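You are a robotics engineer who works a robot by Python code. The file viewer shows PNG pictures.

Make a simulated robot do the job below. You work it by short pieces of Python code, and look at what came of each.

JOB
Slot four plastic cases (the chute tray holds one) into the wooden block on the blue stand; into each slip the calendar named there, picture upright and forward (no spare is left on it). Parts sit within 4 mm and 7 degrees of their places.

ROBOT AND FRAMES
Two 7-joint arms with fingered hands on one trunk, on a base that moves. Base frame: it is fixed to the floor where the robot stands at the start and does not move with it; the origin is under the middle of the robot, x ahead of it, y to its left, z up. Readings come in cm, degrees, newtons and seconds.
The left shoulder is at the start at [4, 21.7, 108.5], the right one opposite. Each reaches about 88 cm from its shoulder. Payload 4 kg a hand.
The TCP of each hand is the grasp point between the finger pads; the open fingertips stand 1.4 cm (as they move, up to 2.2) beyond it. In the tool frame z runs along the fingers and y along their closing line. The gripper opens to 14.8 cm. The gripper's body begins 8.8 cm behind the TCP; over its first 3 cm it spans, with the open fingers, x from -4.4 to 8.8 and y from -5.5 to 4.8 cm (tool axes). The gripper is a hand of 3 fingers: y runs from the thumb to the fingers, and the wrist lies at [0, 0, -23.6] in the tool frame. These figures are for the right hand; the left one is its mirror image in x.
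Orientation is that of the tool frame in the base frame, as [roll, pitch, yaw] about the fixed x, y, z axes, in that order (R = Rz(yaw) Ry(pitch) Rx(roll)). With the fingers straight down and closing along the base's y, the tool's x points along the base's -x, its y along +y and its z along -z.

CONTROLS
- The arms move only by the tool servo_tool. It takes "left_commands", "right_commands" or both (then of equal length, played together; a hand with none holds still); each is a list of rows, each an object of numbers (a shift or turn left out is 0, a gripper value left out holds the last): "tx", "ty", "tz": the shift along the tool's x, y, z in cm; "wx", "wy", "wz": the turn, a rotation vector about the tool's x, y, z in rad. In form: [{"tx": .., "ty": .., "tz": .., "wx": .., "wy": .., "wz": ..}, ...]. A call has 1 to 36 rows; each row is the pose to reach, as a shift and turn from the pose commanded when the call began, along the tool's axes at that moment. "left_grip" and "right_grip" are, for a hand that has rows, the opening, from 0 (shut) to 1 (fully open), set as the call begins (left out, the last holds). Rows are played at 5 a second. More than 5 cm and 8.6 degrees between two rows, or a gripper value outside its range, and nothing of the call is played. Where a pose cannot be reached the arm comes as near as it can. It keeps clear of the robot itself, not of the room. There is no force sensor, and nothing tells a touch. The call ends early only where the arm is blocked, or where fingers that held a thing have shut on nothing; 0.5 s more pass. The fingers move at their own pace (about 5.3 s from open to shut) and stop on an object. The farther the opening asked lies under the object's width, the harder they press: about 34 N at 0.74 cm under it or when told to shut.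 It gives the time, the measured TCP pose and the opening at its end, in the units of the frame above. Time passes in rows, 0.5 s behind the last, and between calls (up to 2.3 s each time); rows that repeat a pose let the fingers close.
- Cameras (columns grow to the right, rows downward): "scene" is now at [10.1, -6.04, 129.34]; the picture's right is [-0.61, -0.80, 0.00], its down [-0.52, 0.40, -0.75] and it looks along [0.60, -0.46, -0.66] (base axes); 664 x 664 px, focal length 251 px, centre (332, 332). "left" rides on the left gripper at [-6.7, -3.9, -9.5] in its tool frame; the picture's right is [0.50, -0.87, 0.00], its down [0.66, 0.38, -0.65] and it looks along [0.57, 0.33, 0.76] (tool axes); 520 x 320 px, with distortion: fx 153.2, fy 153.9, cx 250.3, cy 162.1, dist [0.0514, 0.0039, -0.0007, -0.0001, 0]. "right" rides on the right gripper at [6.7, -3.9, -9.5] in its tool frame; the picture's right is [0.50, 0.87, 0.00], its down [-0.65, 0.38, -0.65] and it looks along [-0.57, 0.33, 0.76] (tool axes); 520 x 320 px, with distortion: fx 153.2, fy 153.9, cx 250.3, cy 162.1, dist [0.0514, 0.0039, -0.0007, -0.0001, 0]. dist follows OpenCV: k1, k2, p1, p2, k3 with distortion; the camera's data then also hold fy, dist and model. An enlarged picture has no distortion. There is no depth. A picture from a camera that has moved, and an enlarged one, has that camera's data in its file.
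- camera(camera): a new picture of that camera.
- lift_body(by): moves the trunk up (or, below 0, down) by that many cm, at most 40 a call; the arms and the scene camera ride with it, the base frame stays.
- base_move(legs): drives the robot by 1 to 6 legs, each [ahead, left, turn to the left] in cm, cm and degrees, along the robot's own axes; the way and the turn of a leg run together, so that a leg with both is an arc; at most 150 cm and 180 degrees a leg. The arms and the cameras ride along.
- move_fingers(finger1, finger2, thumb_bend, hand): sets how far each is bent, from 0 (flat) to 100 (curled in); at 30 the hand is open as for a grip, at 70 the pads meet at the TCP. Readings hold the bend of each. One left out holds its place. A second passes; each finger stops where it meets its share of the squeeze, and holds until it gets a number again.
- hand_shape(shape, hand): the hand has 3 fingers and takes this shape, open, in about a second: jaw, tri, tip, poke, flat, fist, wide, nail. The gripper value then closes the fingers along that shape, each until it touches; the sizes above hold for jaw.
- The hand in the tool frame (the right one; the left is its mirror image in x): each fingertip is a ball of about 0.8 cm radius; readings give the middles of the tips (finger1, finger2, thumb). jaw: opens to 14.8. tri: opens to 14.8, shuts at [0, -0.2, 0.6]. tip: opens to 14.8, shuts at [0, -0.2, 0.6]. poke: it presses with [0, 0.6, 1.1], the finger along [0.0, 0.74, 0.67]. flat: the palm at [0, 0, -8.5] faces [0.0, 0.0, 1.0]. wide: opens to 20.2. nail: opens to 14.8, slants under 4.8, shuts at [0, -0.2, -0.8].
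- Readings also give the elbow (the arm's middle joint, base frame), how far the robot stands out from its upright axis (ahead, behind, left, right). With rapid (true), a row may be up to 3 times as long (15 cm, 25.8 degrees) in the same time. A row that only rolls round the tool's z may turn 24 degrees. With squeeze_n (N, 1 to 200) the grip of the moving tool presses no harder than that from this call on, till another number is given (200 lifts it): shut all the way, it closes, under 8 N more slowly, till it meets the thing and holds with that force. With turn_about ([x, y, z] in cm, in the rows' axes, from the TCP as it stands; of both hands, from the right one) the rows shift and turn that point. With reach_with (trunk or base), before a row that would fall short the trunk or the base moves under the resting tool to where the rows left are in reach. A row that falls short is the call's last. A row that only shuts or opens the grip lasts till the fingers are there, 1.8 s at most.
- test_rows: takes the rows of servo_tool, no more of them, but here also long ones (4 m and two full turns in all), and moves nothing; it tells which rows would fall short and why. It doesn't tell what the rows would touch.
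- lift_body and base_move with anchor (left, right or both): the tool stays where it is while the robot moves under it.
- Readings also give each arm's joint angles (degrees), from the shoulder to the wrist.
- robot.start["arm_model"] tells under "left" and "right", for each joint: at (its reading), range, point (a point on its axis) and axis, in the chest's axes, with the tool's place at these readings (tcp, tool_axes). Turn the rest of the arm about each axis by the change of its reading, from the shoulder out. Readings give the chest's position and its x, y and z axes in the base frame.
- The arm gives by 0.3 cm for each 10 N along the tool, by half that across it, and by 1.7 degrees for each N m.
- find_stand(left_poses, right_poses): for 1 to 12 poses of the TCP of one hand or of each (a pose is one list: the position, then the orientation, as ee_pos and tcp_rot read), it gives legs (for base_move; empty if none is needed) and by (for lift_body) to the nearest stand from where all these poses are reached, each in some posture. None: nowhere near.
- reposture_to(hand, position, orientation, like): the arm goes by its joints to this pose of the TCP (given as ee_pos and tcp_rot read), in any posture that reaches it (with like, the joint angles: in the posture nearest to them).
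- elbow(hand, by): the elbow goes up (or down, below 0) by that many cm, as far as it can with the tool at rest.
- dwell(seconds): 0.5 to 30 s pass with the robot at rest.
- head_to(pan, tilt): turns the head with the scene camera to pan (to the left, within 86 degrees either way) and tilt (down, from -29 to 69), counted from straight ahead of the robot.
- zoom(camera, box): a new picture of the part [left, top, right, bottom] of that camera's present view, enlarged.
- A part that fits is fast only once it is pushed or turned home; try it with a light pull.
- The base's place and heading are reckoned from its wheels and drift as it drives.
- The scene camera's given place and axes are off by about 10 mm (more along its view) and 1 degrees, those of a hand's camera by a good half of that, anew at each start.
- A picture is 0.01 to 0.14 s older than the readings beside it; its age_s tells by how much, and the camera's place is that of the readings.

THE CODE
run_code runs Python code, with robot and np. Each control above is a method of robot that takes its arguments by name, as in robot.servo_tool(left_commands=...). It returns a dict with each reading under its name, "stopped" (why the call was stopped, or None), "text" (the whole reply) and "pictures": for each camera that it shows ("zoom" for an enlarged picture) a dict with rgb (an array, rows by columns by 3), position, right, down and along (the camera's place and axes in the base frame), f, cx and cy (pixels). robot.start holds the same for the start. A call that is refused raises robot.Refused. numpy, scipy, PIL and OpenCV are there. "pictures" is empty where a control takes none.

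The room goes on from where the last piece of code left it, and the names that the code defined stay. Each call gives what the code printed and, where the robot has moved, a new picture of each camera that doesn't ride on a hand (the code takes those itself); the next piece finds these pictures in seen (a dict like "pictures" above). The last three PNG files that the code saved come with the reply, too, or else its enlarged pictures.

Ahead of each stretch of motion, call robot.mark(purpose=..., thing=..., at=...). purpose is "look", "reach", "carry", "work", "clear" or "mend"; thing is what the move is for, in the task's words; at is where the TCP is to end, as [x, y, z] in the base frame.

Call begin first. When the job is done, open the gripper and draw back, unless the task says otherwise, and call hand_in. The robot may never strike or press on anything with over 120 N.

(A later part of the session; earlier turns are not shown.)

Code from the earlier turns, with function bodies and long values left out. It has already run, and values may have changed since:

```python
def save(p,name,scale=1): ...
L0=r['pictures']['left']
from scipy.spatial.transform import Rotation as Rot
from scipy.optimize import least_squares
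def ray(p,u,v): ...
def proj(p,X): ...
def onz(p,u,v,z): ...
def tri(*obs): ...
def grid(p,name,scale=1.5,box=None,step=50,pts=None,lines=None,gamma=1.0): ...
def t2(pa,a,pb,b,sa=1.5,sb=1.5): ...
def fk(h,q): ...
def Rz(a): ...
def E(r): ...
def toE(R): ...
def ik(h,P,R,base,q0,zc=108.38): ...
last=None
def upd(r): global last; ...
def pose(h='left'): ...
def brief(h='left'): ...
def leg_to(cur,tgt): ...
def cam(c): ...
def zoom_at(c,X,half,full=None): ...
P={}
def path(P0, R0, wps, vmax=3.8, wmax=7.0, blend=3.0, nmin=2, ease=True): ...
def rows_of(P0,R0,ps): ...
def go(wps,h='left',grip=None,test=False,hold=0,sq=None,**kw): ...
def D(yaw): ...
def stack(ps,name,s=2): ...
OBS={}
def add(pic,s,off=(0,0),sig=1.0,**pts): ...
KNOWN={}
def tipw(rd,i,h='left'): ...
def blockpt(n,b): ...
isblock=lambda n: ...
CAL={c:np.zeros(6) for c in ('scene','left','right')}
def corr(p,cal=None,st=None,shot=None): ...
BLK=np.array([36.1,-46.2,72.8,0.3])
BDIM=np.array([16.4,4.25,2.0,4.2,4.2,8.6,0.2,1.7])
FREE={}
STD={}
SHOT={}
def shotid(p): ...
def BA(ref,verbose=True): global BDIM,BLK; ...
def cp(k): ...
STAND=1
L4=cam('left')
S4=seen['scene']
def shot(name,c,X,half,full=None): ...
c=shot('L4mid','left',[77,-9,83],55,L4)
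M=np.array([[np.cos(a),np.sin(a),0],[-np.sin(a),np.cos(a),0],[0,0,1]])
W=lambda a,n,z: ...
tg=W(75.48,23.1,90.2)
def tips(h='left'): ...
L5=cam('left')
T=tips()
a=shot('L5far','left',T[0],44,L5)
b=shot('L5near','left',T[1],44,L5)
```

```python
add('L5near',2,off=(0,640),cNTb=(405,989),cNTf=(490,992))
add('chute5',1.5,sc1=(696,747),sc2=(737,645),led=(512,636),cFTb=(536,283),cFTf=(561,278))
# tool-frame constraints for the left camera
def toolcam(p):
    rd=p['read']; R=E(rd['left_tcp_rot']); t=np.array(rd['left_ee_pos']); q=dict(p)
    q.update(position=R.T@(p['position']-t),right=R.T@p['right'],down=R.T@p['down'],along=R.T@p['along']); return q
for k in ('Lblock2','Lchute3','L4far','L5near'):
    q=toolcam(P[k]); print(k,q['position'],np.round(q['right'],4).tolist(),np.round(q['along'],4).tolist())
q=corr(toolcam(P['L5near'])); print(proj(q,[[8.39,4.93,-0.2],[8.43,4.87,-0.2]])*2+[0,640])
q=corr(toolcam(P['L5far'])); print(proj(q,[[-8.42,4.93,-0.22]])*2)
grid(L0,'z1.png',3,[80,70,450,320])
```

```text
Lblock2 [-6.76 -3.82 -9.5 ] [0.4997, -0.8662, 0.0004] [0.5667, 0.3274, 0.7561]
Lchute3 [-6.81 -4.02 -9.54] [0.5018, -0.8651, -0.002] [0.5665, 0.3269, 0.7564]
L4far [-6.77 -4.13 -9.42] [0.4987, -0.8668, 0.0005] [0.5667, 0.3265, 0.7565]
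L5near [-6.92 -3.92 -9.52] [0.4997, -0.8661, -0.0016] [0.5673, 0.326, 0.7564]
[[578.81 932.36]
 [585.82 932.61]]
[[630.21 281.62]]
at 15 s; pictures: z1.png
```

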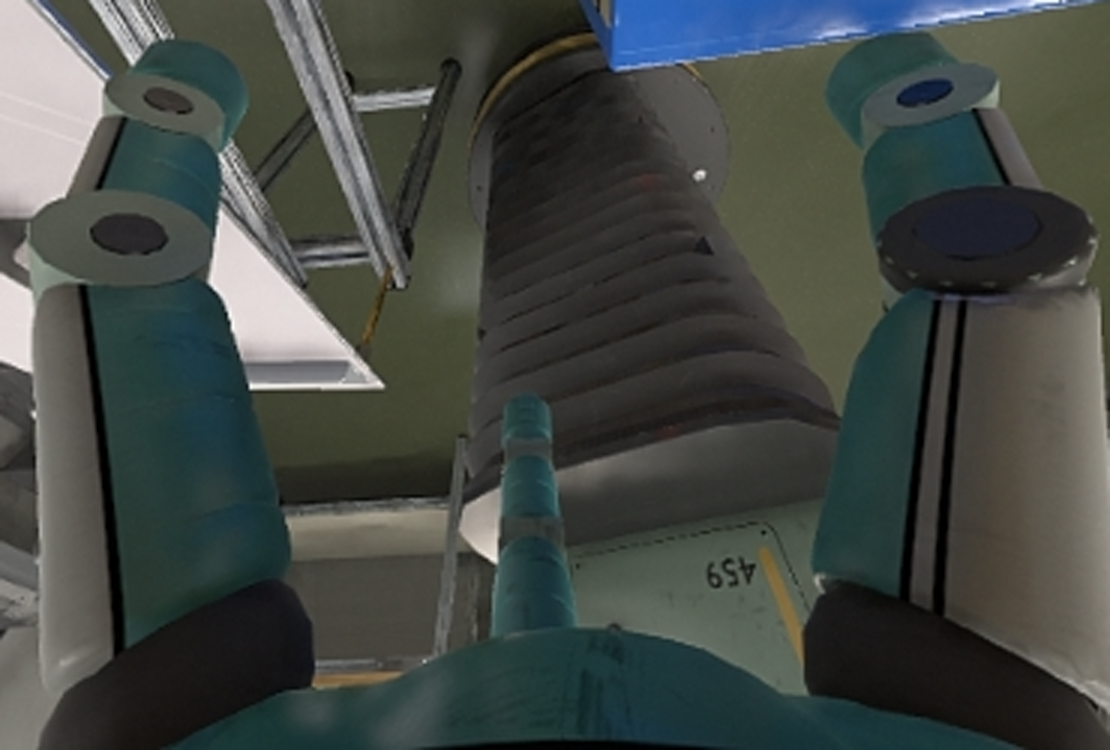

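```python
print(proj(cp('L5near'),[FREE['cNTb'],FREE['cNTf']])*2+[0,640])
CT=np.array([-6.74,-3.89,-9.5]); 
_r=np.array([0.5,-0.8660,0]); _a=np.array([0.5667,0.3272,0.7562]); _a/=np.linalg.norm(_a); RC=np.array([_r,np.cross(_a,_r),_a]).T
def toolpose(p):
    R=np.array([p['right'],p['down'],p['along']]).T@RC.T; U,_,Vt=np.linalg.svd(R); R=U@Vt
    return p['position']-R@CT,R
t,R=toolpose(L5); print(t,toE(R),M@t,last['left_ee_pos'],last['left_tcp_rot'])
print((t+np.array(last['left_fingertips'])@R.T)@M.T)
def toolcam(p):
    q=dict(p); q.update(position=CT,right=RC[:,0],down=RC[:,1],along=RC[:,2],cam='left'); return corr(q)
print(proj(toolcam(P['L5near']),[[8.39,4.93,-0.2],[8.43,4.87,-0.2]])*2+[0,640])
print(proj(toolcam(P['L5far']),[[-8.42,4.93,-0.22]])*2)
print((proj(toolcam(L0),[[-7.09,4.09,.6],[7.09,4.09,.6],[0,-8.18,.6]])-[80,70])*3)
```

```text
[[ 425.24  998.51]
 [ 512.69 1001.52]]
[ 78.43 -10.55  89.97] [179.78  -0.13 155.52] [75.75 22.92 89.97] [78.29, -10.44, 89.95] [179.7, -0.1, 155.5]
[[84.17 27.85 90.19]
 [67.36 27.85 90.21]
 [75.74 17.37 89.61]]
[[574.41 925.28]
 [581.47 925.54]]
[[598.52 245.8 ]]
[[204.1   84.61]
 [526.22 407.93]
 [871.16  78.27]]
at 15 s; pictures: none, as the robot has not moved
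```

```python
a=shot('L5mid','left',[77,-9,83],55,L5); b=shot('L5tab','left',[84,-8,88],55,L5); stack([a,b],'z1.png')
for k,ns,o in (('L5mid',['sc1','sc2','h1','h2','blkT','fpF','led'],0),('L5tab',['tabF1','tabF2','tabF3','tabF4','fpF','ntF'],640)):
    print(k,dict(zip(ns,np.round(proj(cp(k),[FREE[n] for n in ns])*2+[0,o]).tolist())))
```

```text
L5mid {'sc1': [748.0, 415.0], 'sc2': [579.0, 122.0], 'h1': [517.0, 382.0], 'h2': [518.0, 194.0], 'blkT': [410.0, 338.0], 'fpF': [203.0, 176.0], 'led': [431.0, 692.0]}
L5tab {'tabF1': [323.0, 937.0], 'tabF2': [468.0, 1074.0], 'tabF3': [587.0, 937.0], 'tabF4': [460.0, 807.0], 'fpF': [890.0, 842.0], 'ntF': [638.0, 1401.0]}
at 15 s; pictures: z1.png
```

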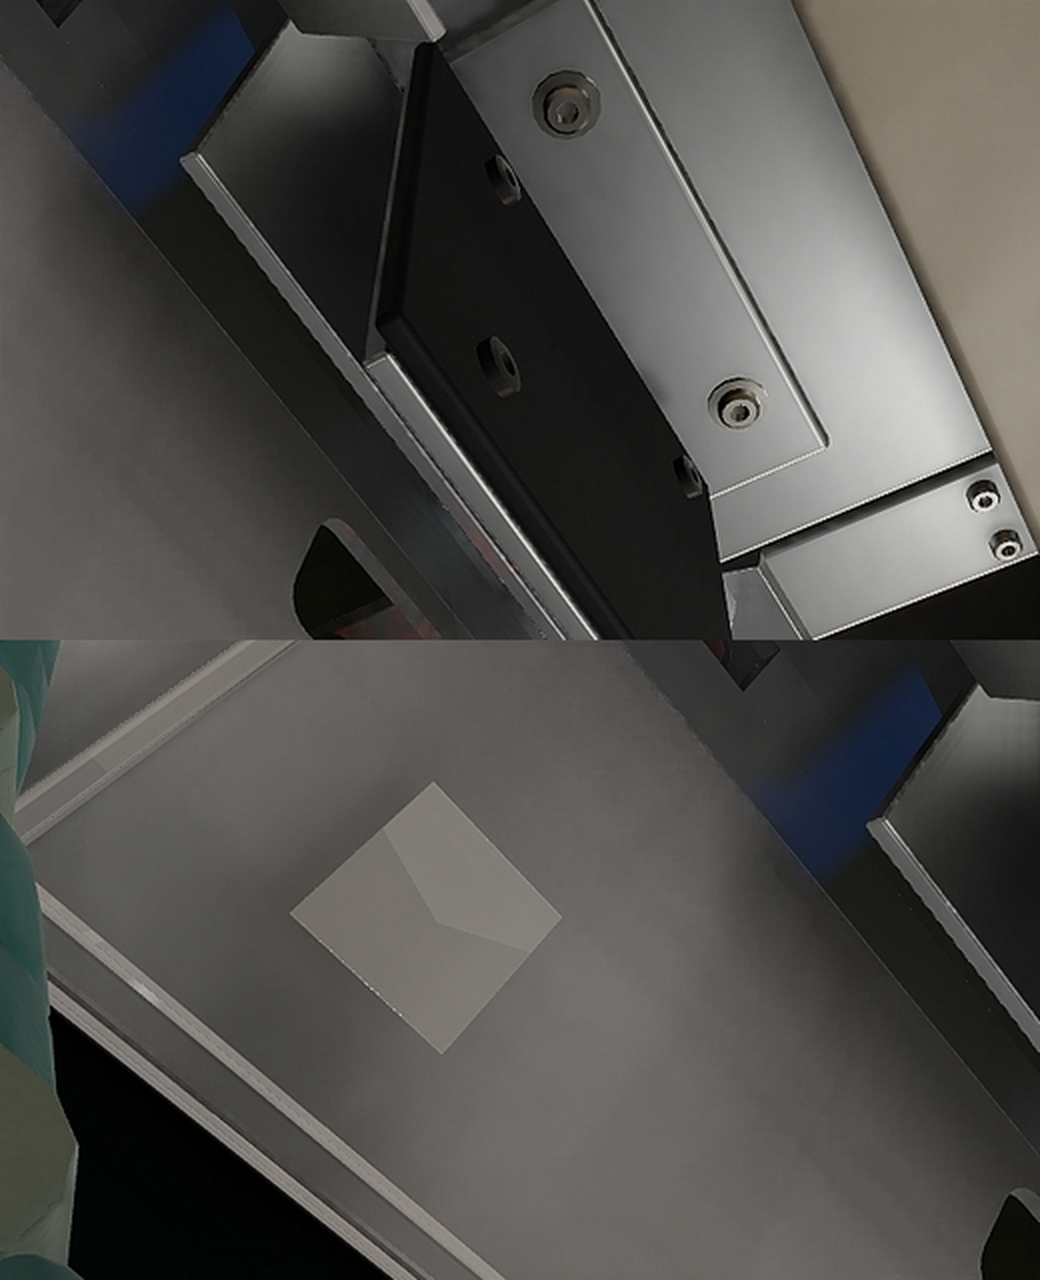

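```python
add('L5mid',2,sc1=(739,407),sc2=(566,108),h1=(500,367),h2=(505,180),blkT=(392,320),fpF=(186,159))
add('L5tab',2,off=(0,640),tabF1=(291,913),tabF2=(441,1054),tabF3=(562,916),tabF4=(433,782),fpF=(870,824))
L0['cam']='left'
TOOLOBS=[(P['L5near'],[8.41,4.89,-0.2],582/2,(940-640)/2,2.5,10),(L0,[7.09,4.09,.6],80+527/3,70+414/3,0.5,2)]
MIRR=[(L0,(80+168/3,70+101/3),(80+925/3,70+92/3),0.8)]
def toolres(cal):
    out=[]
    def tc(p):
        q=dict(p); q.update(position=CT,right=RC[:,0],down=RC[:,1],along=RC[:,2]); return corr(q,cal)
    for p,X,u,v,su,sv in TOOLOBS: out+=list((proj(tc(p),X)[0]-[u,v])/[su,sv])
    Hm=np.eye(3)-2*np.outer(RC[:,0],RC[:,0])
    for p,a,b,s in MIRR:
        q=tc(p); o1,d1=ray(q,*a); o2,d2=ray(q,*b); o1,d1=Hm@o1,Hm@d1
        X1=o1+d1*(-0.9-o1[0])/d1[0]; X2=o2+d2*(-0.9-o2[0])/d2[0]; out+=list((X1-X2)[1:]/0.1)
    return np.array(out)
print(toolres(CAL['left']))
import inspect
def BA(ref,verbose=True,only=None):
    global BLK,BDIM
    cnt={}
    keys=[k for k in OBS if only is None or only(*k)]
    for (pic,n) in keys: cnt.setdefault(n,[]).append(pic)
    free=[n for n in cnt if not isblock(n) and n not in KNOWN and len({shotid(P[k]) for k in cnt[n]})>1 and np.ptp([P[k]['position'] for k in cnt[n]],axis=0).max()>3]
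    obs=[(pic,n) for (pic,n) in keys if isblock(n) or n in KNOWN or n in free]
    pics=sorted({o[0] for o in obs}); shots=sorted({shotid(P[k]) for k in pics}); stands=sorted({P[k]['stand'] for k in pics}-{ref})
    x0=[];idx={}
    def reg(key,v): idx[key]=slice(len(x0),len(x0)+len(v)); x0.extend(v)
    for c in CAL: reg(c,CAL[c])
    reg('BLK',BLK); reg('BDIM',BDIM)
    for s in stands: reg(('st',s),np.zeros(3))
    for s in shots: reg(s,SHOT.get(s,np.zeros(6)))
    for n in free: reg(('p',n),FREE[n] if n in FREE else tri(*[(corr(P[k]),)+OBS[(k,n)][:2] for k in cnt[n]])[0])
    prior={s:(np.zeros(6),np.array([.1,.1,.1,.07,.07,.07])) for s in shots}
    for k in pics:
        p=P[k]
        if p['cam']=='left' and 'read' in p:
            t,R=toolpose(p); prior[shotid(p)]=(np.r_[(p['read']['left_ee_pos']-t)/2,0,0,0],np.array([.075,.075,.075,.07,.07,.07]))
    bypic={k:[n for (pic,n) in obs if pic==k] for k in pics}; isb={n:isblock(n) for n in cnt}
    oo={k:np.array([OBS[(k,n)] for n in bypic[k]]) for k in pics}; cache={}
    dep={k:np.concatenate([np.arange(len(x0))[idx[j]] for j in [P[k]['cam'],shotid(P[k])]+([('st',P[k]['stand'])] if P[k]['stand']!=ref else [])+(['BLK','BDIM'] if any(isb[n] for n in bypic[k]) else [])+[('p',n) for n in bypic[k] if n in free]]) for k in pics}
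    def res(x,detail=False):
        out=[];det=[]; blk=x[idx['BLK']]; Rb=Rz(blk[3]); bd=x[idx['BDIM']]
        for k in pics:
            key=(k,x[dep[k]].tobytes())
            if key not in cache:
                p=P[k]; st=x[idx[('st',p['stand'])]] if p['stand']!=ref else np.zeros(3)
                q=corr(p,x[idx[p['cam']]],st,x[idx[shotid(p)]])
                X=[blk[:3]+Rb@blockpt(n,bd) if isb[n] else (Rz(st[2])@KNOWN[n]+[st[0],st[1],0] if n in KNOWN else x[idx[('p',n)]]) for n in bypic[k]]
                cache[key]=proj(q,X)-oo[k][:,:2]
            e=cache[key]; out.append((e/(0.7*oo[k][:,2:3])).ravel()); det.append((k,bypic[k],e))
        if detail: return det
        out.append(x[idx['scene']]/[.7,.7,1.1,.7,.7,.7])
        key=x[idx['left']].tobytes()
        if key not in cache: cache[key]=toolres(x[idx['left']])
        out.append(cache[key])
        for c in ('left','right'): out.append(x[idx[c]]/[.4,.4,.6,.4,.4,.4])
        for s in stands: out.append(x[idx[('st',s)]]/[4,4,2.5])
        for s in shots: out.append((x[idx[s]]-prior[s][0])/prior[s][1])
        return np.concatenate(out)
    s=least_squares(res,np.array(x0),loss='soft_l1',f_scale=2.0,max_nfev=20); x=s.x
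    sd=np.sqrt(np.diag(np.linalg.pinv(s.jac.T@s.jac)))
    for c in CAL: CAL[c]=x[idx[c]].copy(); print(c,CAL[c],'+-',sd[idx[c]])
    BLK=x[idx['BLK']].copy(); BDIM=x[idx['BDIM']].copy(); print('BLK',BLK,sd[idx['BLK']],'BDIM',BDIM)
    STD.clear(); STD[ref]=np.zeros(3)
    for st in stands: STD[st]=x[idx[('st',st)]].copy(); print('stand',st,STD[st])
    for sh in shots: SHOT[sh]=x[idx[sh]].copy()
    for n in free:
        FREE[n]=x[idx[('p',n)]].copy()
        if verbose: print(n,FREE[n],sd[idx[('p',n)]])
    for k,ns,e in res(x,True):
        m=np.linalg.norm(e,axis=1); print(k,'rms %.2f'%np.sqrt((m**2).mean()),[(n,round(float(v),1)) for n,v in zip(ns,m) if v>1.8],SHOT[shotid(P[k])])
    print('tool',toolres(CAL['left']))
BA(1,False)
for n in 'cFTb cFTf cNTb cNTf plk fpF fpN blkN tabF1 tabF3'.split(): print(n,M@FREE[n])
def truepose(p):
    t,R=toolpose(p); s=SHOT.get(shotid(p),np.zeros(6)); R2=Rot.from_rotvec(np.radians(s[3:])).as_matrix()@R
    return p['position']+s[:3]-R2@CT,R2
t,R=truepose(P['L5mid']); print(M@t,toE(R)); print((t+np.array(last['left_fingertips'])@R.T)@M.T)
```

```text
[-0.64 -0.74 -0.52 -1.01  0.62  0.17]
scene [ 0.23 -0.16  0.6  -0.95 -0.08  0.04] +- [0.14 0.13 0.14 0.11 0.11 0.1 ]
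left [-0.35  0.17 -0.1   0.04 -0.89  0.02] +- [0.04 0.1  0.08 0.15 0.11 0.1 ]
right [-0.21  0.03  0.33  0.07 -0.37 -0.16] +- [0.21 0.18 0.18 0.13 0.14 0.11]
BLK [ 35.87 -46.55  72.03   0.06] [0.1  0.1  0.13 0.11] BDIM [16.39  4.22  2.    4.34  4.17  8.52  0.16  1.76]
stand 0 [ 0.01  0.08 -0.5 ]
L4far rms 0.38 [] [ 0.05  0.08  0.06 -0.    0.02 -0.05]
L4mid rms 0.60 [] [ 0.05  0.08  0.06 -0.    0.02 -0.05]
L4near rms 0.86 [] [ 0.05  0.08  0.06 -0.    0.02 -0.05]
L5mid rms 0.34 [] [-0.15  0.11  0.    0.01 -0.02  0.06]
L5near rms 0.35 [] [-0.15  0.11  0.    0.01 -0.02  0.06]
L5tab rms 0.43 [] [-0.15  0.11  0.    0.01 -0.02  0.06]
Lblock2 rms 0.48 [] [-0.05 -0.03 -0.   -0.01  0.01  0.  ]
Lblock3 rms 0.46 [] [ 0.09  0.08 -0.04  0.02 -0.03 -0.01]
Lchute3 rms 0.69 [] [ 0.09  0.08 -0.04  0.02 -0.03 -0.01]
Rblock0 rms 0.63 [] [ 0.03 -0.01  0.02 -0.02 -0.03  0.01]
Rblock2 rms 1.06 [('t2FL', 2.2), ('t3FL', 2.4)] [ 0.01  0.01 -0.07  0.03  0.   -0.01]
Rrack0 rms 0.57 [] [-0.02 -0.01  0.04 -0.01  0.01 -0.  ]
Rrack2 rms 0.60 [] [ 0.01  0.01 -0.07  0.03  0.   -0.01]
block0 rms 0.83 [] [-0.01  0.02 -0.    0.01  0.02 -0.01]
block2 rms 0.91 [] [ 0.03  0.03  0.01  0.02 -0.02  0.03]
chute3 rms 0.45 [] [-0.02 -0.01  0.01  0.02  0.01 -0.04]
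chute4 rms 1.83 [('plk', 2.6), ('tip4_0', 3.2), ('tip4_1', 3.1), ('tip4_2', 4.9)] [-0.01 -0.02 -0.02 -0.03 -0.    0.03]
chute5 rms 0.27 [] [ 0.03 -0.02 -0.01 -0.01  0.   -0.  ]
hand3 rms 2.85 [('tip3_0', 3.6), ('tip3_1', 3.0)] [-0.02 -0.01  0.01  0.02  0.01 -0.04]
rack0 rms 0.75 [] [-0.01  0.02 -0.    0.01  0.02 -0.01]
rack2 rms 0.32 [] [ 0.03  0.03  0.01  0.02 -0.02  0.03]
tool [-0.03 -0.01  0.03 -0.38  0.39 -0.41]
cFTb [82.86 29.07 90.89]
cFTf [82.84 28.17 91.1 ]
cNTb [68.47 29.07 91.02]
cNTf [68.45 28.1  91.28]
plk [65.16 27.35 84.34]
fpF [78.37 25.87 85.14]
fpN [67.38 25.8  85.26]
blkN [68.9  24.14 88.43]
tabF1 [81.34 27.79 90.01]
tabF3 [79.94 27.28 88.31]
[75.57 22.96 89.97] [179.77  -0.12 155.58]
[[83.98 27.9  90.2 ]
 [67.17 27.88 90.21]
 [75.56 17.41 89.61]]
at 15 s; pictures: none, as the robot has not moved
```

```python
def rel(d,rv=(0,0,0),n=None,v=1.0,h='left',grip=None,hold=0,sq=None,about=None):
    # shift d (cm) and turn rv (deg), in base axes, from the commanded pose
    P0,R0=pose(h); d=np.array(d,float); Rd=Rot.from_rotvec(np.radians(rv)).as_matrix()
    if about is not None: d=d+(np.eye(3)-Rd)@(np.array(about)-P0)
    return go([(P0+d,Rd@R0,v)],h=h,grip=grip,hold=hold,sq=sq,nmin=n or 1)
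r=upd(robot.move_fingers(finger1=21,finger2=21,hand='left')); brief()
r=rel(W(0.08,0.33,-0.3),n=2)
r=upd(robot.move_fingers(finger1=32,finger2=32,hand='left')); print(r['text'])
L6=cam('left'); T=tips()
a=shot('L6far','left',T[0],44,L6); b=shot('L6near','left',T[1],44,L6); stack([a,b],'z1.png')
save(shot('chute6','scene',[79,-5,90],55),'z3.png',1.5)
```

```text
t 16.0 pos [78.3, -10.46, 89.97] rot [179.7, -0.1, 155.5] w 11.71 bend [21.0, 21.0, 39.0] tips [[-8.11, 4.64, 0.0], [8.05, 4.64, -0.09], [0.04, -5.77, 0.41]] 
  q [105.6, 43.3, -116.1, 50.1, -104.3, 103.7, -100.7] elb [56.64, 7.75, 115.0] base [2.68, -3.7, -42.7] chest [3.2, -3.85, 108.44]
2 rows; err [-0.32 -0.05 -0.04] [ 0.05 -0.13 -0.  ]
t 17.0 pos [78.19, -10.24, 89.63] rot [179.6, 0.0, 155.5] w 11.71 bend [20.0, 20.0, 38.0] tips [[-8.12, 4.59, 0.14], [8.07, 4.58, 0.08], [0.06, -5.84, 0.54]] 
  q [105.4, 43.5, -116.1, 49.9, -104.3, 103.5, -101.0] elb [56.64, 7.73, 114.57] base [2.68, -3.7, -42.7] chest [3.16, -3.88, 108.44]
t: 17.9
left_ee_pos: [78.18, -10.21, 89.66]
left_tcp_rot: [179.5, -0.2, 155.5]
left_grip_width: 11.63
left_shape: fingers
left_bend: [21.0, 22.0, 38.0]
left_fingertips: [[-8.12, 4.59, 0.14], [7.98, 4.57, 0.25], [0.06, -5.84, 0.54]]
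left_joint angles: [105.4, 43.4, -116.2, 49.8, -104.4, 103.6, -101.0]
left_elbow: [56.33, 7.69, 114.77]
right_ee_pos: [-27.74, -43.62, 104.98]
right_tcp_rot: [180.0, -0.1, 137.2]
right_grip_width: 14.77
right_shape: jaw
right_bend: [30.0, 30.0, 30.0]
right_fingertips: [[7.03, 4.1, 0.56], [-7.11, 4.01, 0.62], [0.0, -8.14, 0.61]]
right_joint angles: [120.7, 26.6, 50.6, 126.9, 17.8, 111.3, -109.8]
right_elbow: [-2.38, -53.4, 126.36]
trunk travel left (down, up): [-25.5, 25.1]
robot x, y, heading: [2.68, -3.7, -42.7]
stands out: [70.5, 27.6, 54.4, 59.4]
chest position: [3.14, -3.88, 108.44]
chest axes: [[0.7339, -0.6793, -0.0037], [0.6793, 0.7339, 0.0006], [0.0023, -0.0029, 1.0]]
head pan, tilt: [20.1, 45.0]
at 18 s; pictures: scene, z1.png, z3.png
```

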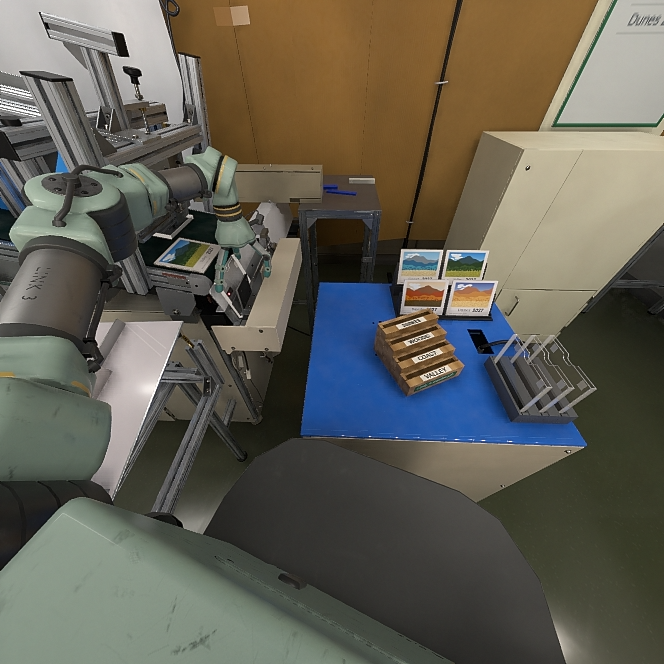

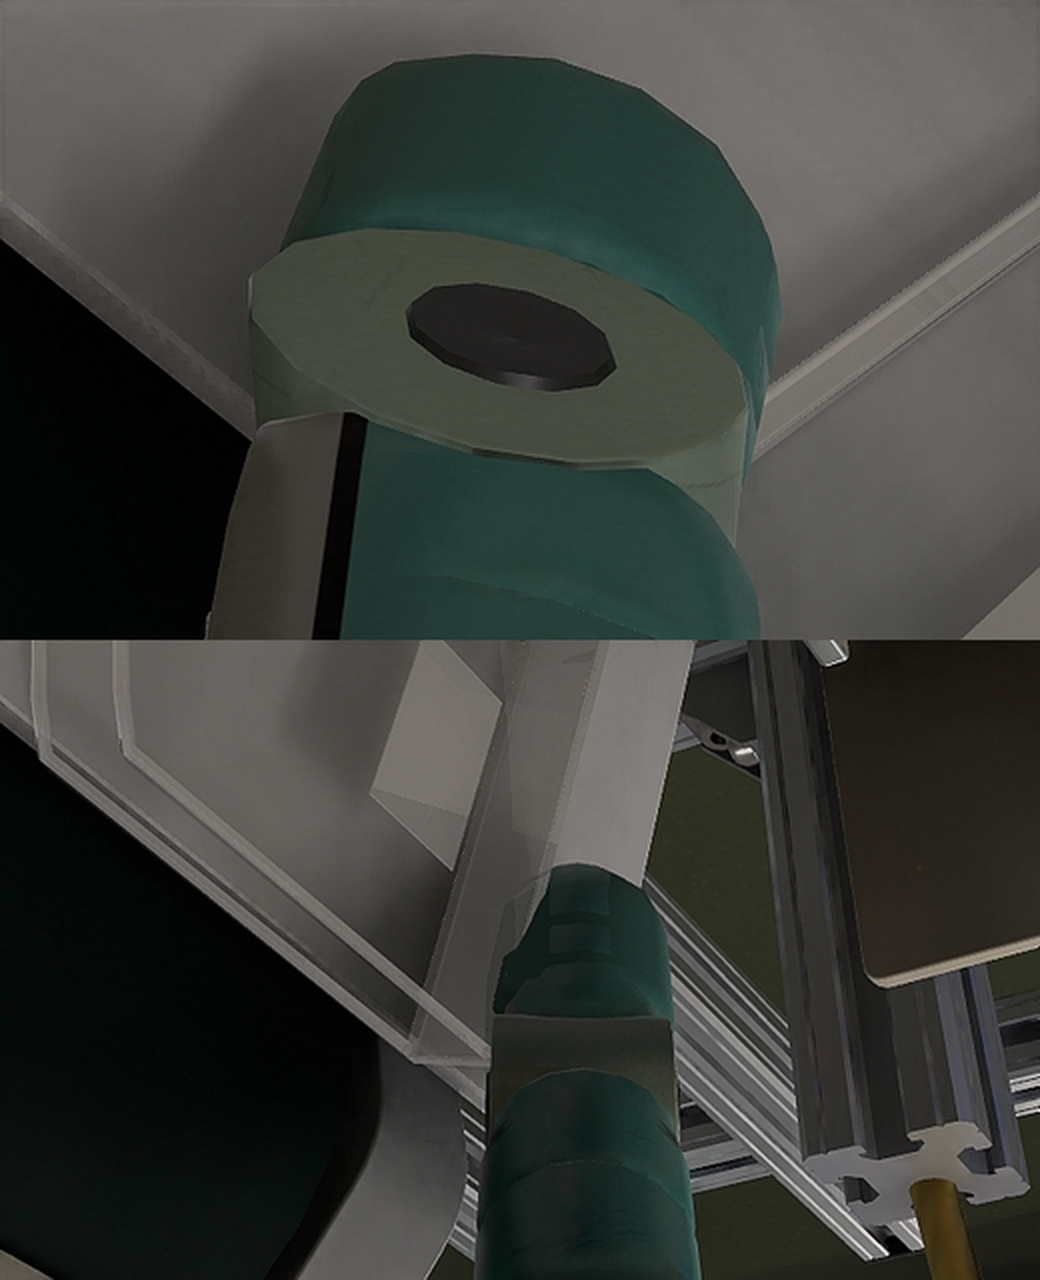

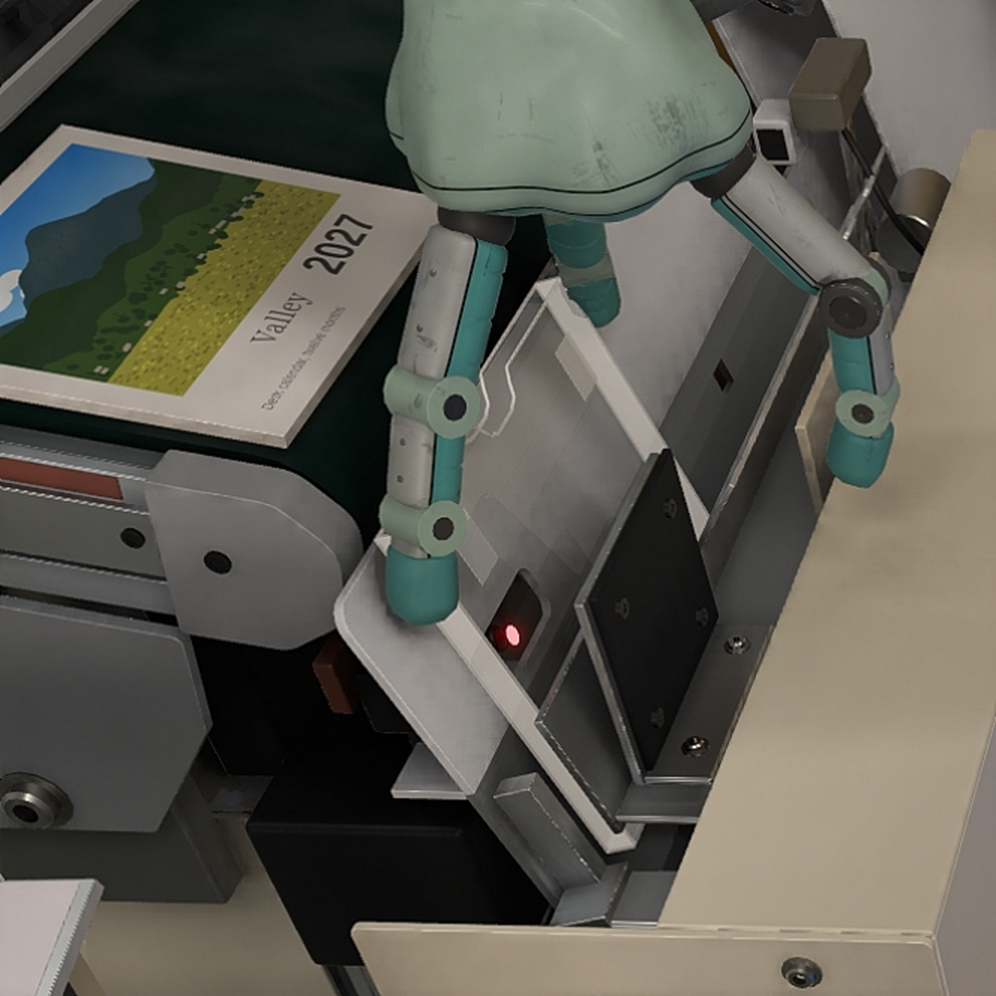

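```python
robot.mark(purpose='carry',thing='plastic case from the chute tray',at=(pose()[0]+W(0,0.72,2.9)).tolist())
r=rel(W(0,0.72,2.9),v=0.6)
L7=cam('left'); T=tips()
b=shot('L7near','left',T[1],44,L7); stack([L7,b],'z1.png')
save(shot('chute7','scene',[79,-5,90],55),'z3.png',1.5)
```

```text
6 rows; err [ 0.27 -0.02  0.14] [-0.36 -0.06 -0.1 ]
t 19.6 pos [78.75, -9.57, 92.7] rot [179.8, 0.0, 155.4] w 11.62 bend [21.0, 22.0, 38.0] tips [[-8.1, 4.48, 0.08], [7.9, 4.5, 0.23], [0.06, -5.84, 0.54]] 
  q [108.5, 43.1, -117.6, 47.6, -104.7, 107.2, -104.9] elb [56.29, 7.84, 116.34] base [2.68, -3.7, -42.7] chest [3.18, -3.88, 108.44]
at 20 s; pictures: scene, z1.png, z3.png
```

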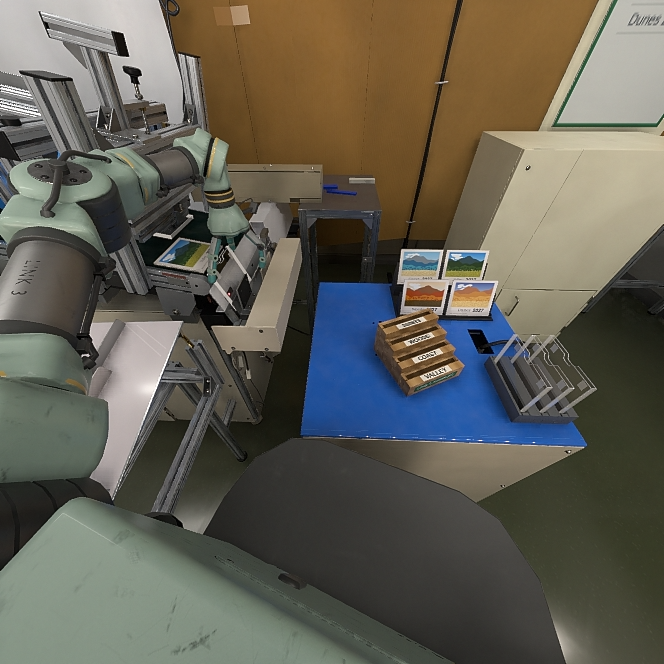

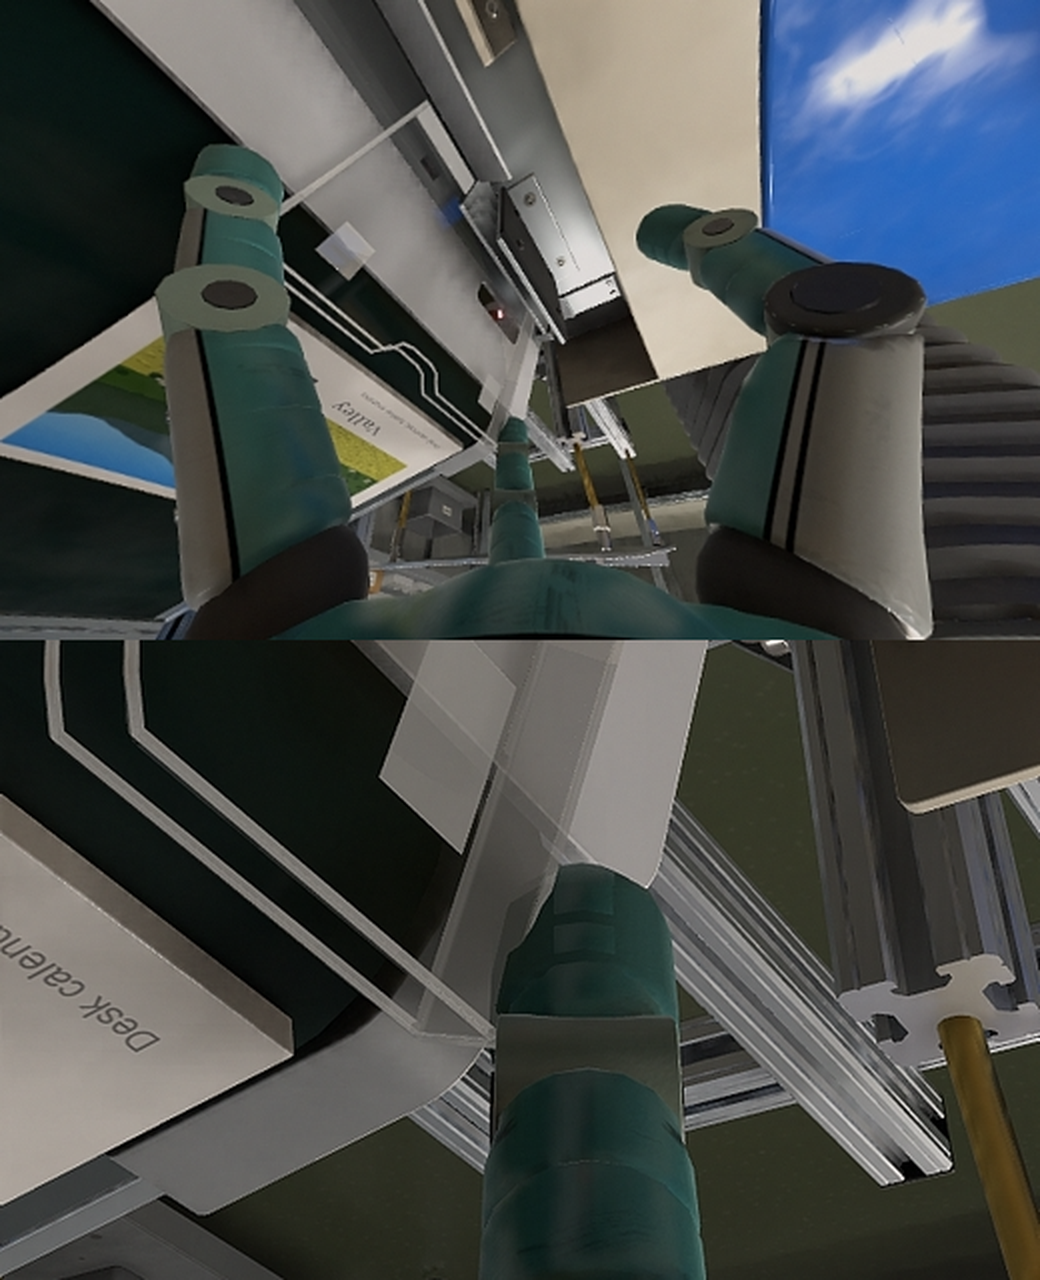

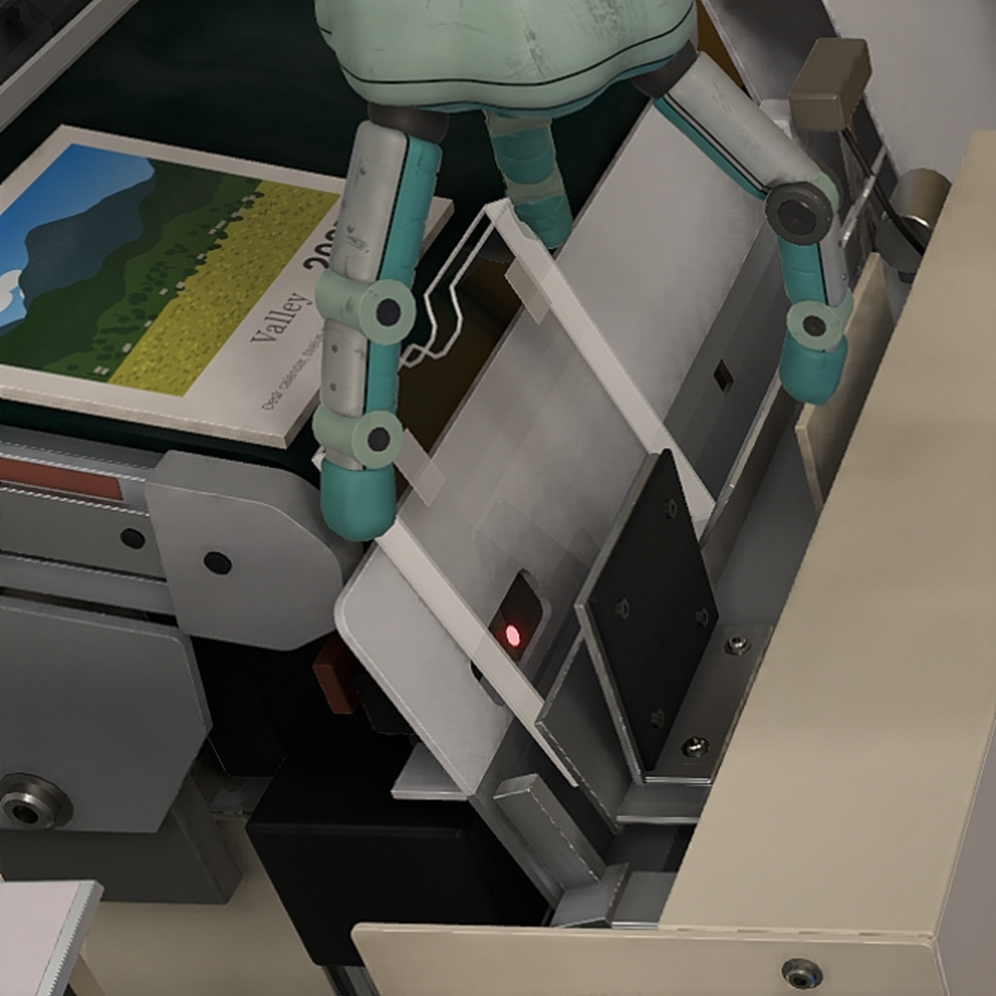

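```python
def onplane(p,u,v,n,d):
    o,r_=ray(p,u,v); n=np.array(n,float); return o+r_*(d-n@o)/(n@r_)
print('L6',onplane(toolcam(P['L6near']),414/2,(1061-640)/2,[1,0,0],7.15),'L7',onplane(toolcam(P['L7near']),416/2,(1033-640)/2,[1,0,0],7.15))
def fixz(name,box):
    z=robot.zoom(camera='left',box=box)['pictures']['zoom']; z['cam']='left'; z['stand']=STAND; z['read']={k:v for k,v in last.items() if k not in('pictures','text')}; P[name]=z; return z
a7=fixz('L7a',[120,95,220,157]); b7=fixz('L7b',[175,165,275,227])
r=rel(W(0,1.15,4.35),v=0.9)
a8=fixz('L8a',[120,95,220,157]); b8=fixz('L8b',[175,165,275,227])
stack([a7,a8],'z1.png'); stack([b7,b8],'z2.png')
save(shot('chute8','scene',[79,-5,92],55),'z3.png',1.5)
```

```text
L6 [ 7.15  5.9  -1.1 ] L7 [ 7.15  5.98 -0.76]
6 rows; err [ 0.01  0.04 -0.21] [-0.  -0.  -0.1]
t 21.2 pos [79.24, -8.48, 96.84] rot [179.8, 0.0, 155.3] w 11.36 bend [24.0, 28.0, 38.0] tips [[-7.55, 4.54, 0.35], [7.16, 4.42, 0.47], [0.06, -5.84, 0.54]] 
  q [112.7, 41.4, -120.3, 42.5, -105.3, 113.2, -111.8] elb [55.97, 7.45, 118.51] base [2.68, -3.7, -42.7] chest [3.21, -3.85, 108.44]
at 21 s; pictures: scene, z1.png, z2.png, z3.png
```

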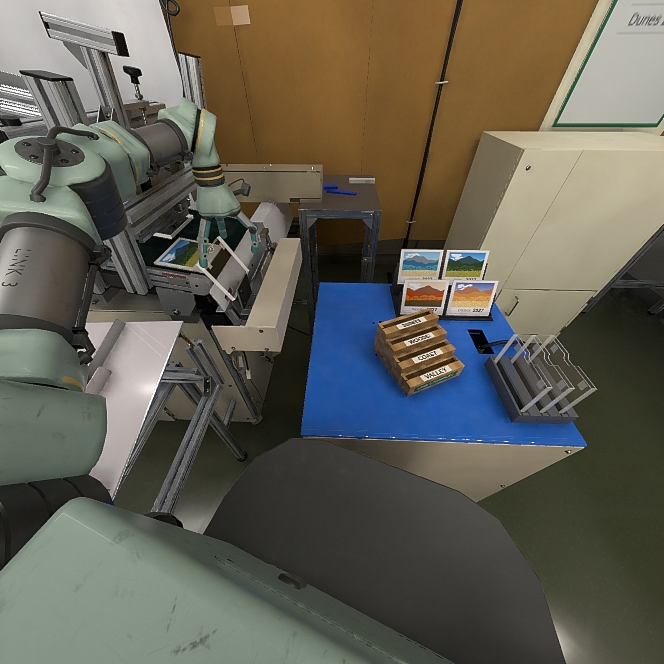

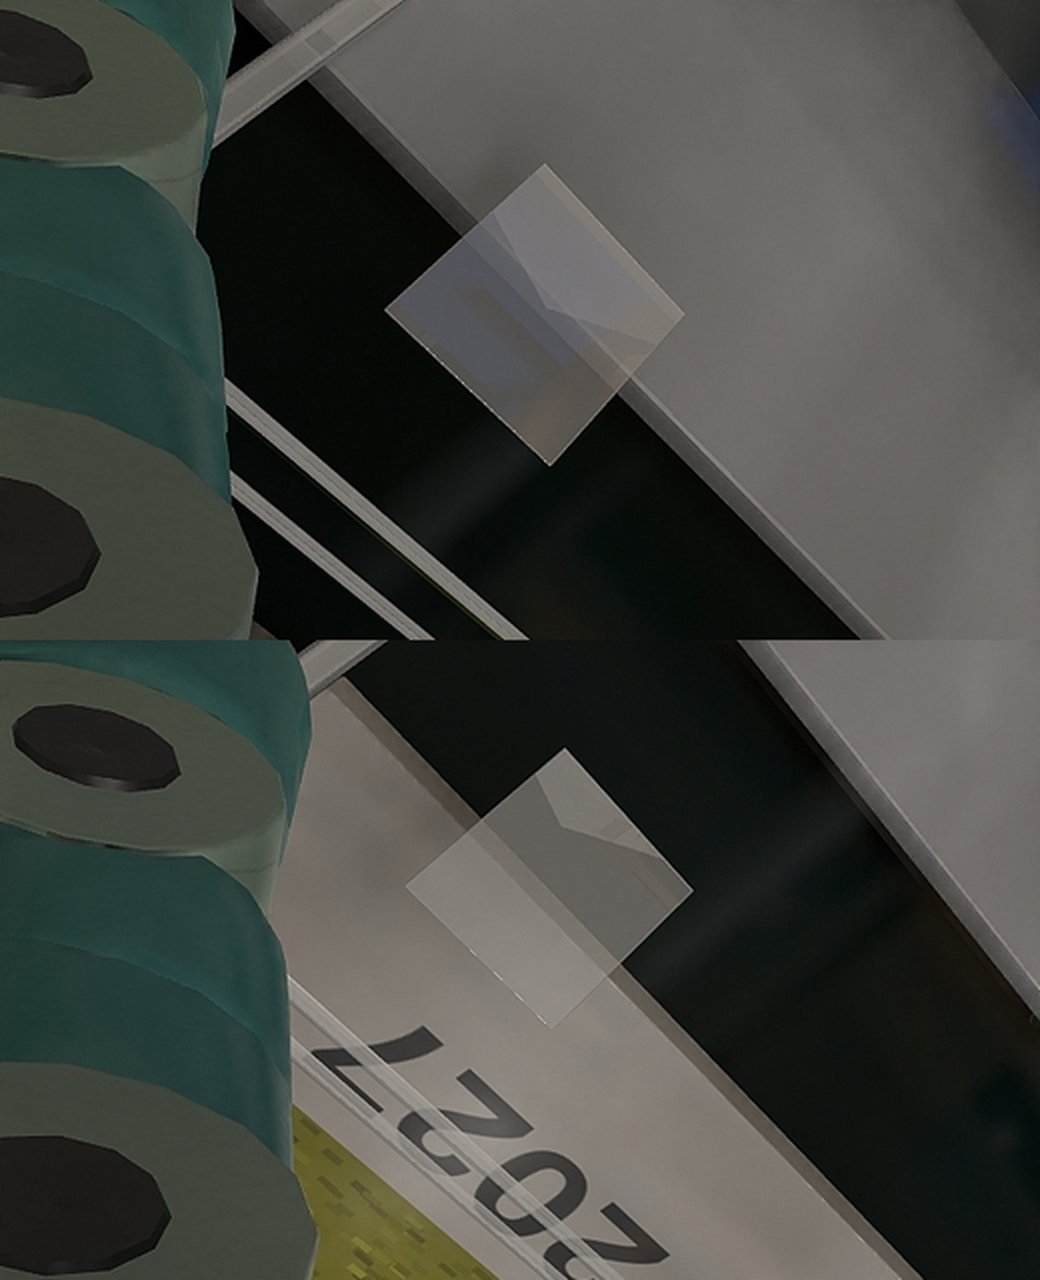

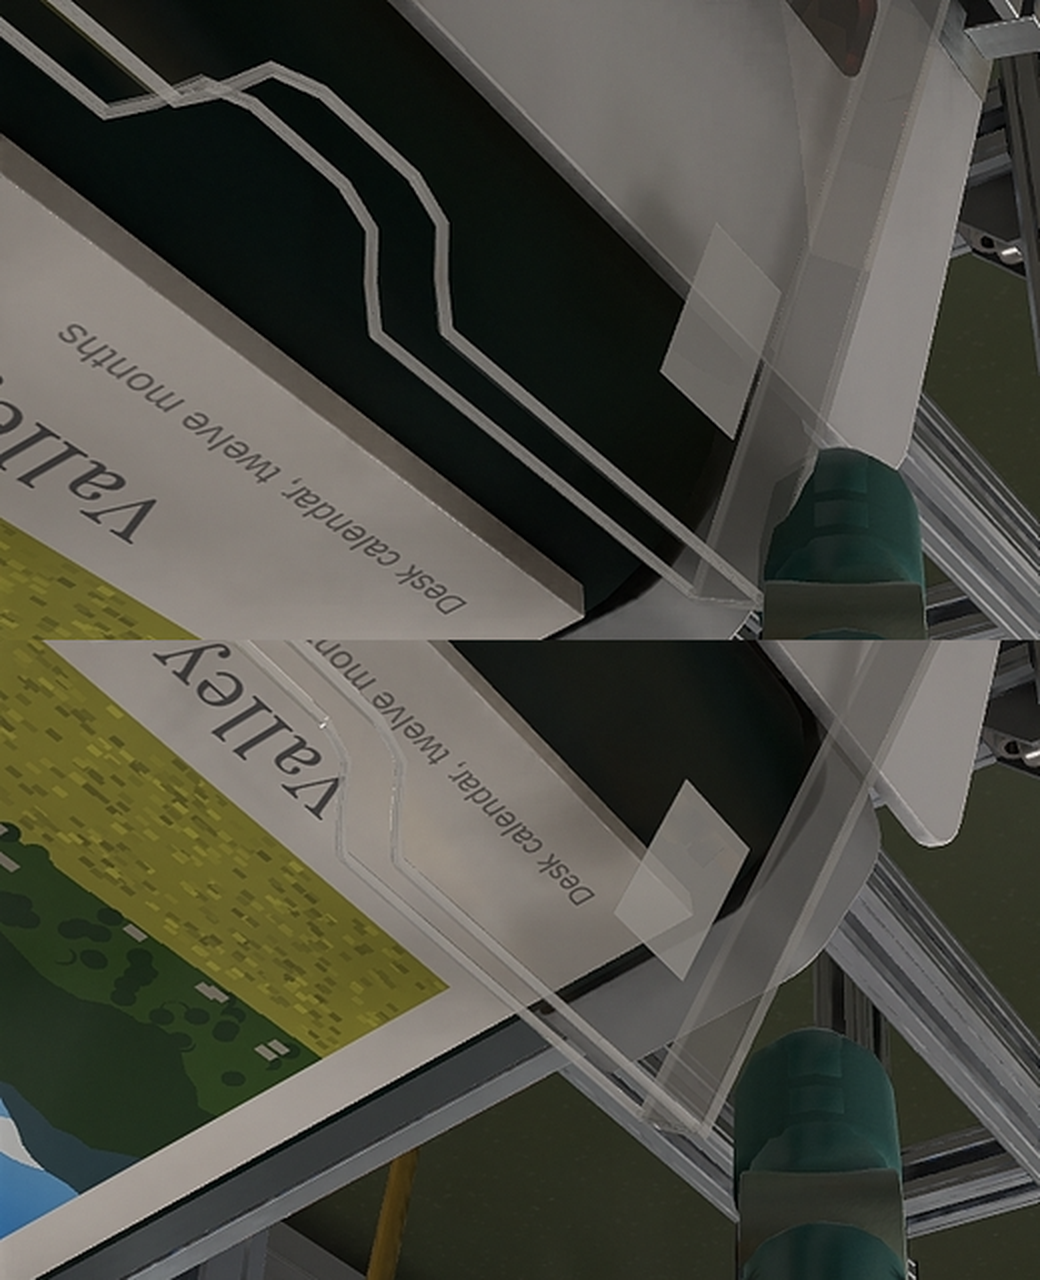

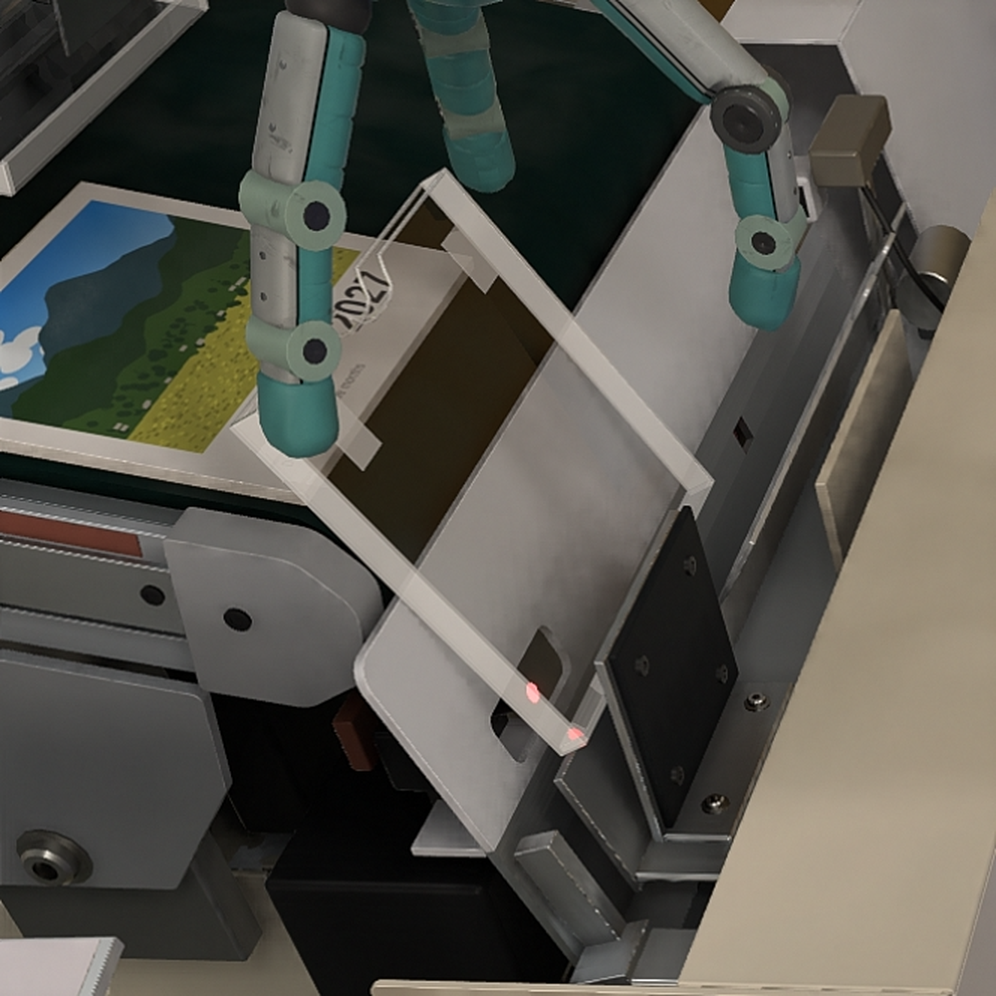

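```python
r=robot.camera(camera='left'); print(r['text'][:300]); L9=r['pictures']['left']; save(L9,'z1.png',2)
if 'left_ee_pos' in r: upd(r); brief()
save(shot('chute9','scene',[79,-5,92],55),'z3.png',1.5)
```

```text
taken
at 21 s; pictures: z1.png, z3.png
```

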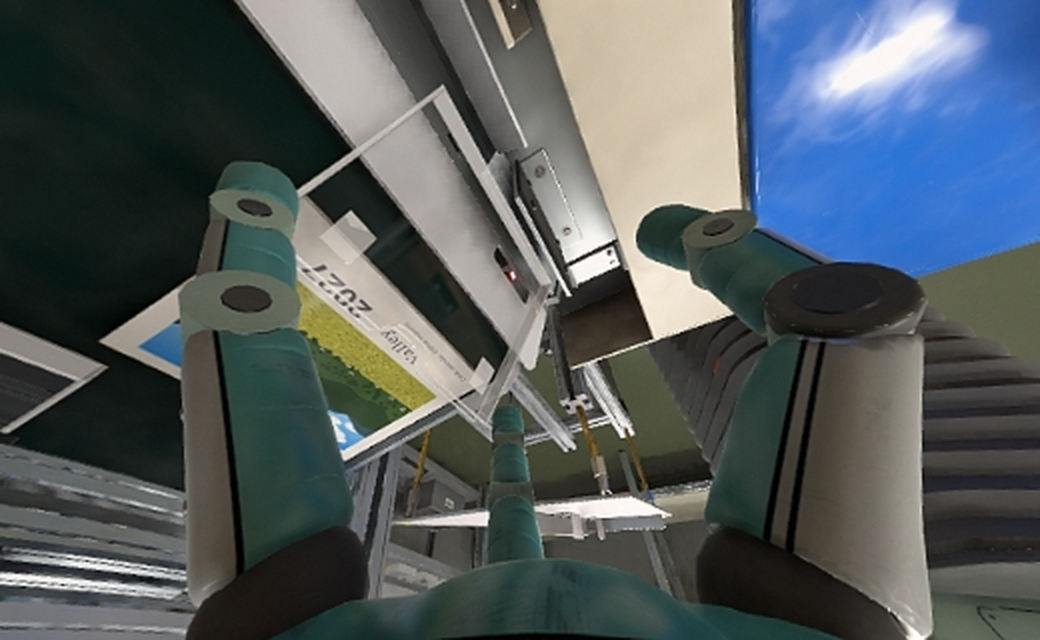

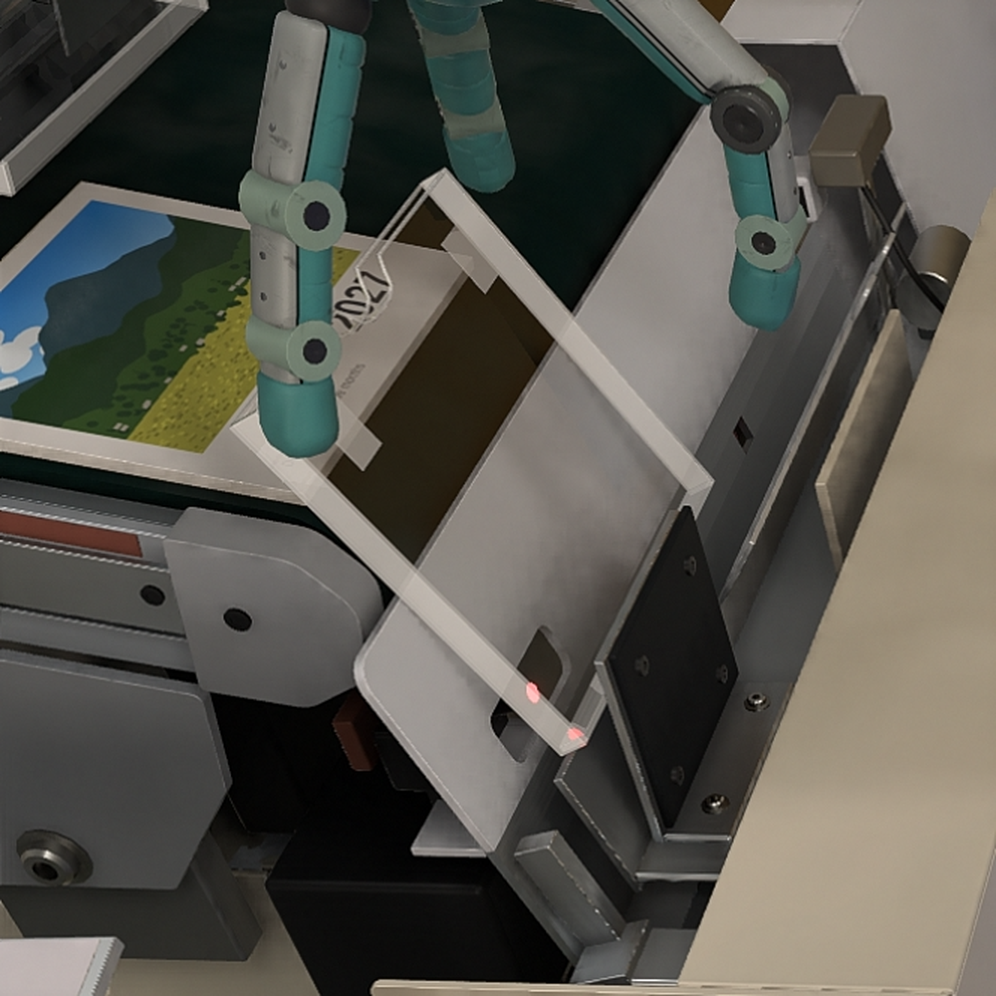

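```python
robot.mark(purpose='mend',thing='plastic case in the chute tray',at=pose()[0].tolist())
r=upd(robot.dwell(seconds=0.8)); brief()
L9=cam('left'); save(L9,'z1.png',2)
save(shot('chute9','scene',[79,-5,92],55),'z3.png',1.5)
```

```text
t 22.0 pos [79.21, -8.47, 96.87] rot [179.7, -0.1, 155.4] w 11.42 bend [24.0, 28.0, 38.0] tips [[-7.55, 4.54, 0.35], [7.13, 4.38, 0.56], [-0.04, -5.96, 0.5]] 
  q [112.7, 41.4, -120.4, 42.6, -105.3, 113.2, -111.8] elb [55.97, 7.45, 118.51] base [2.68, -3.7, -42.7] chest [3.2, -3.84, 108.44]
at 22 s; pictures: scene, z1.png, z3.png
```

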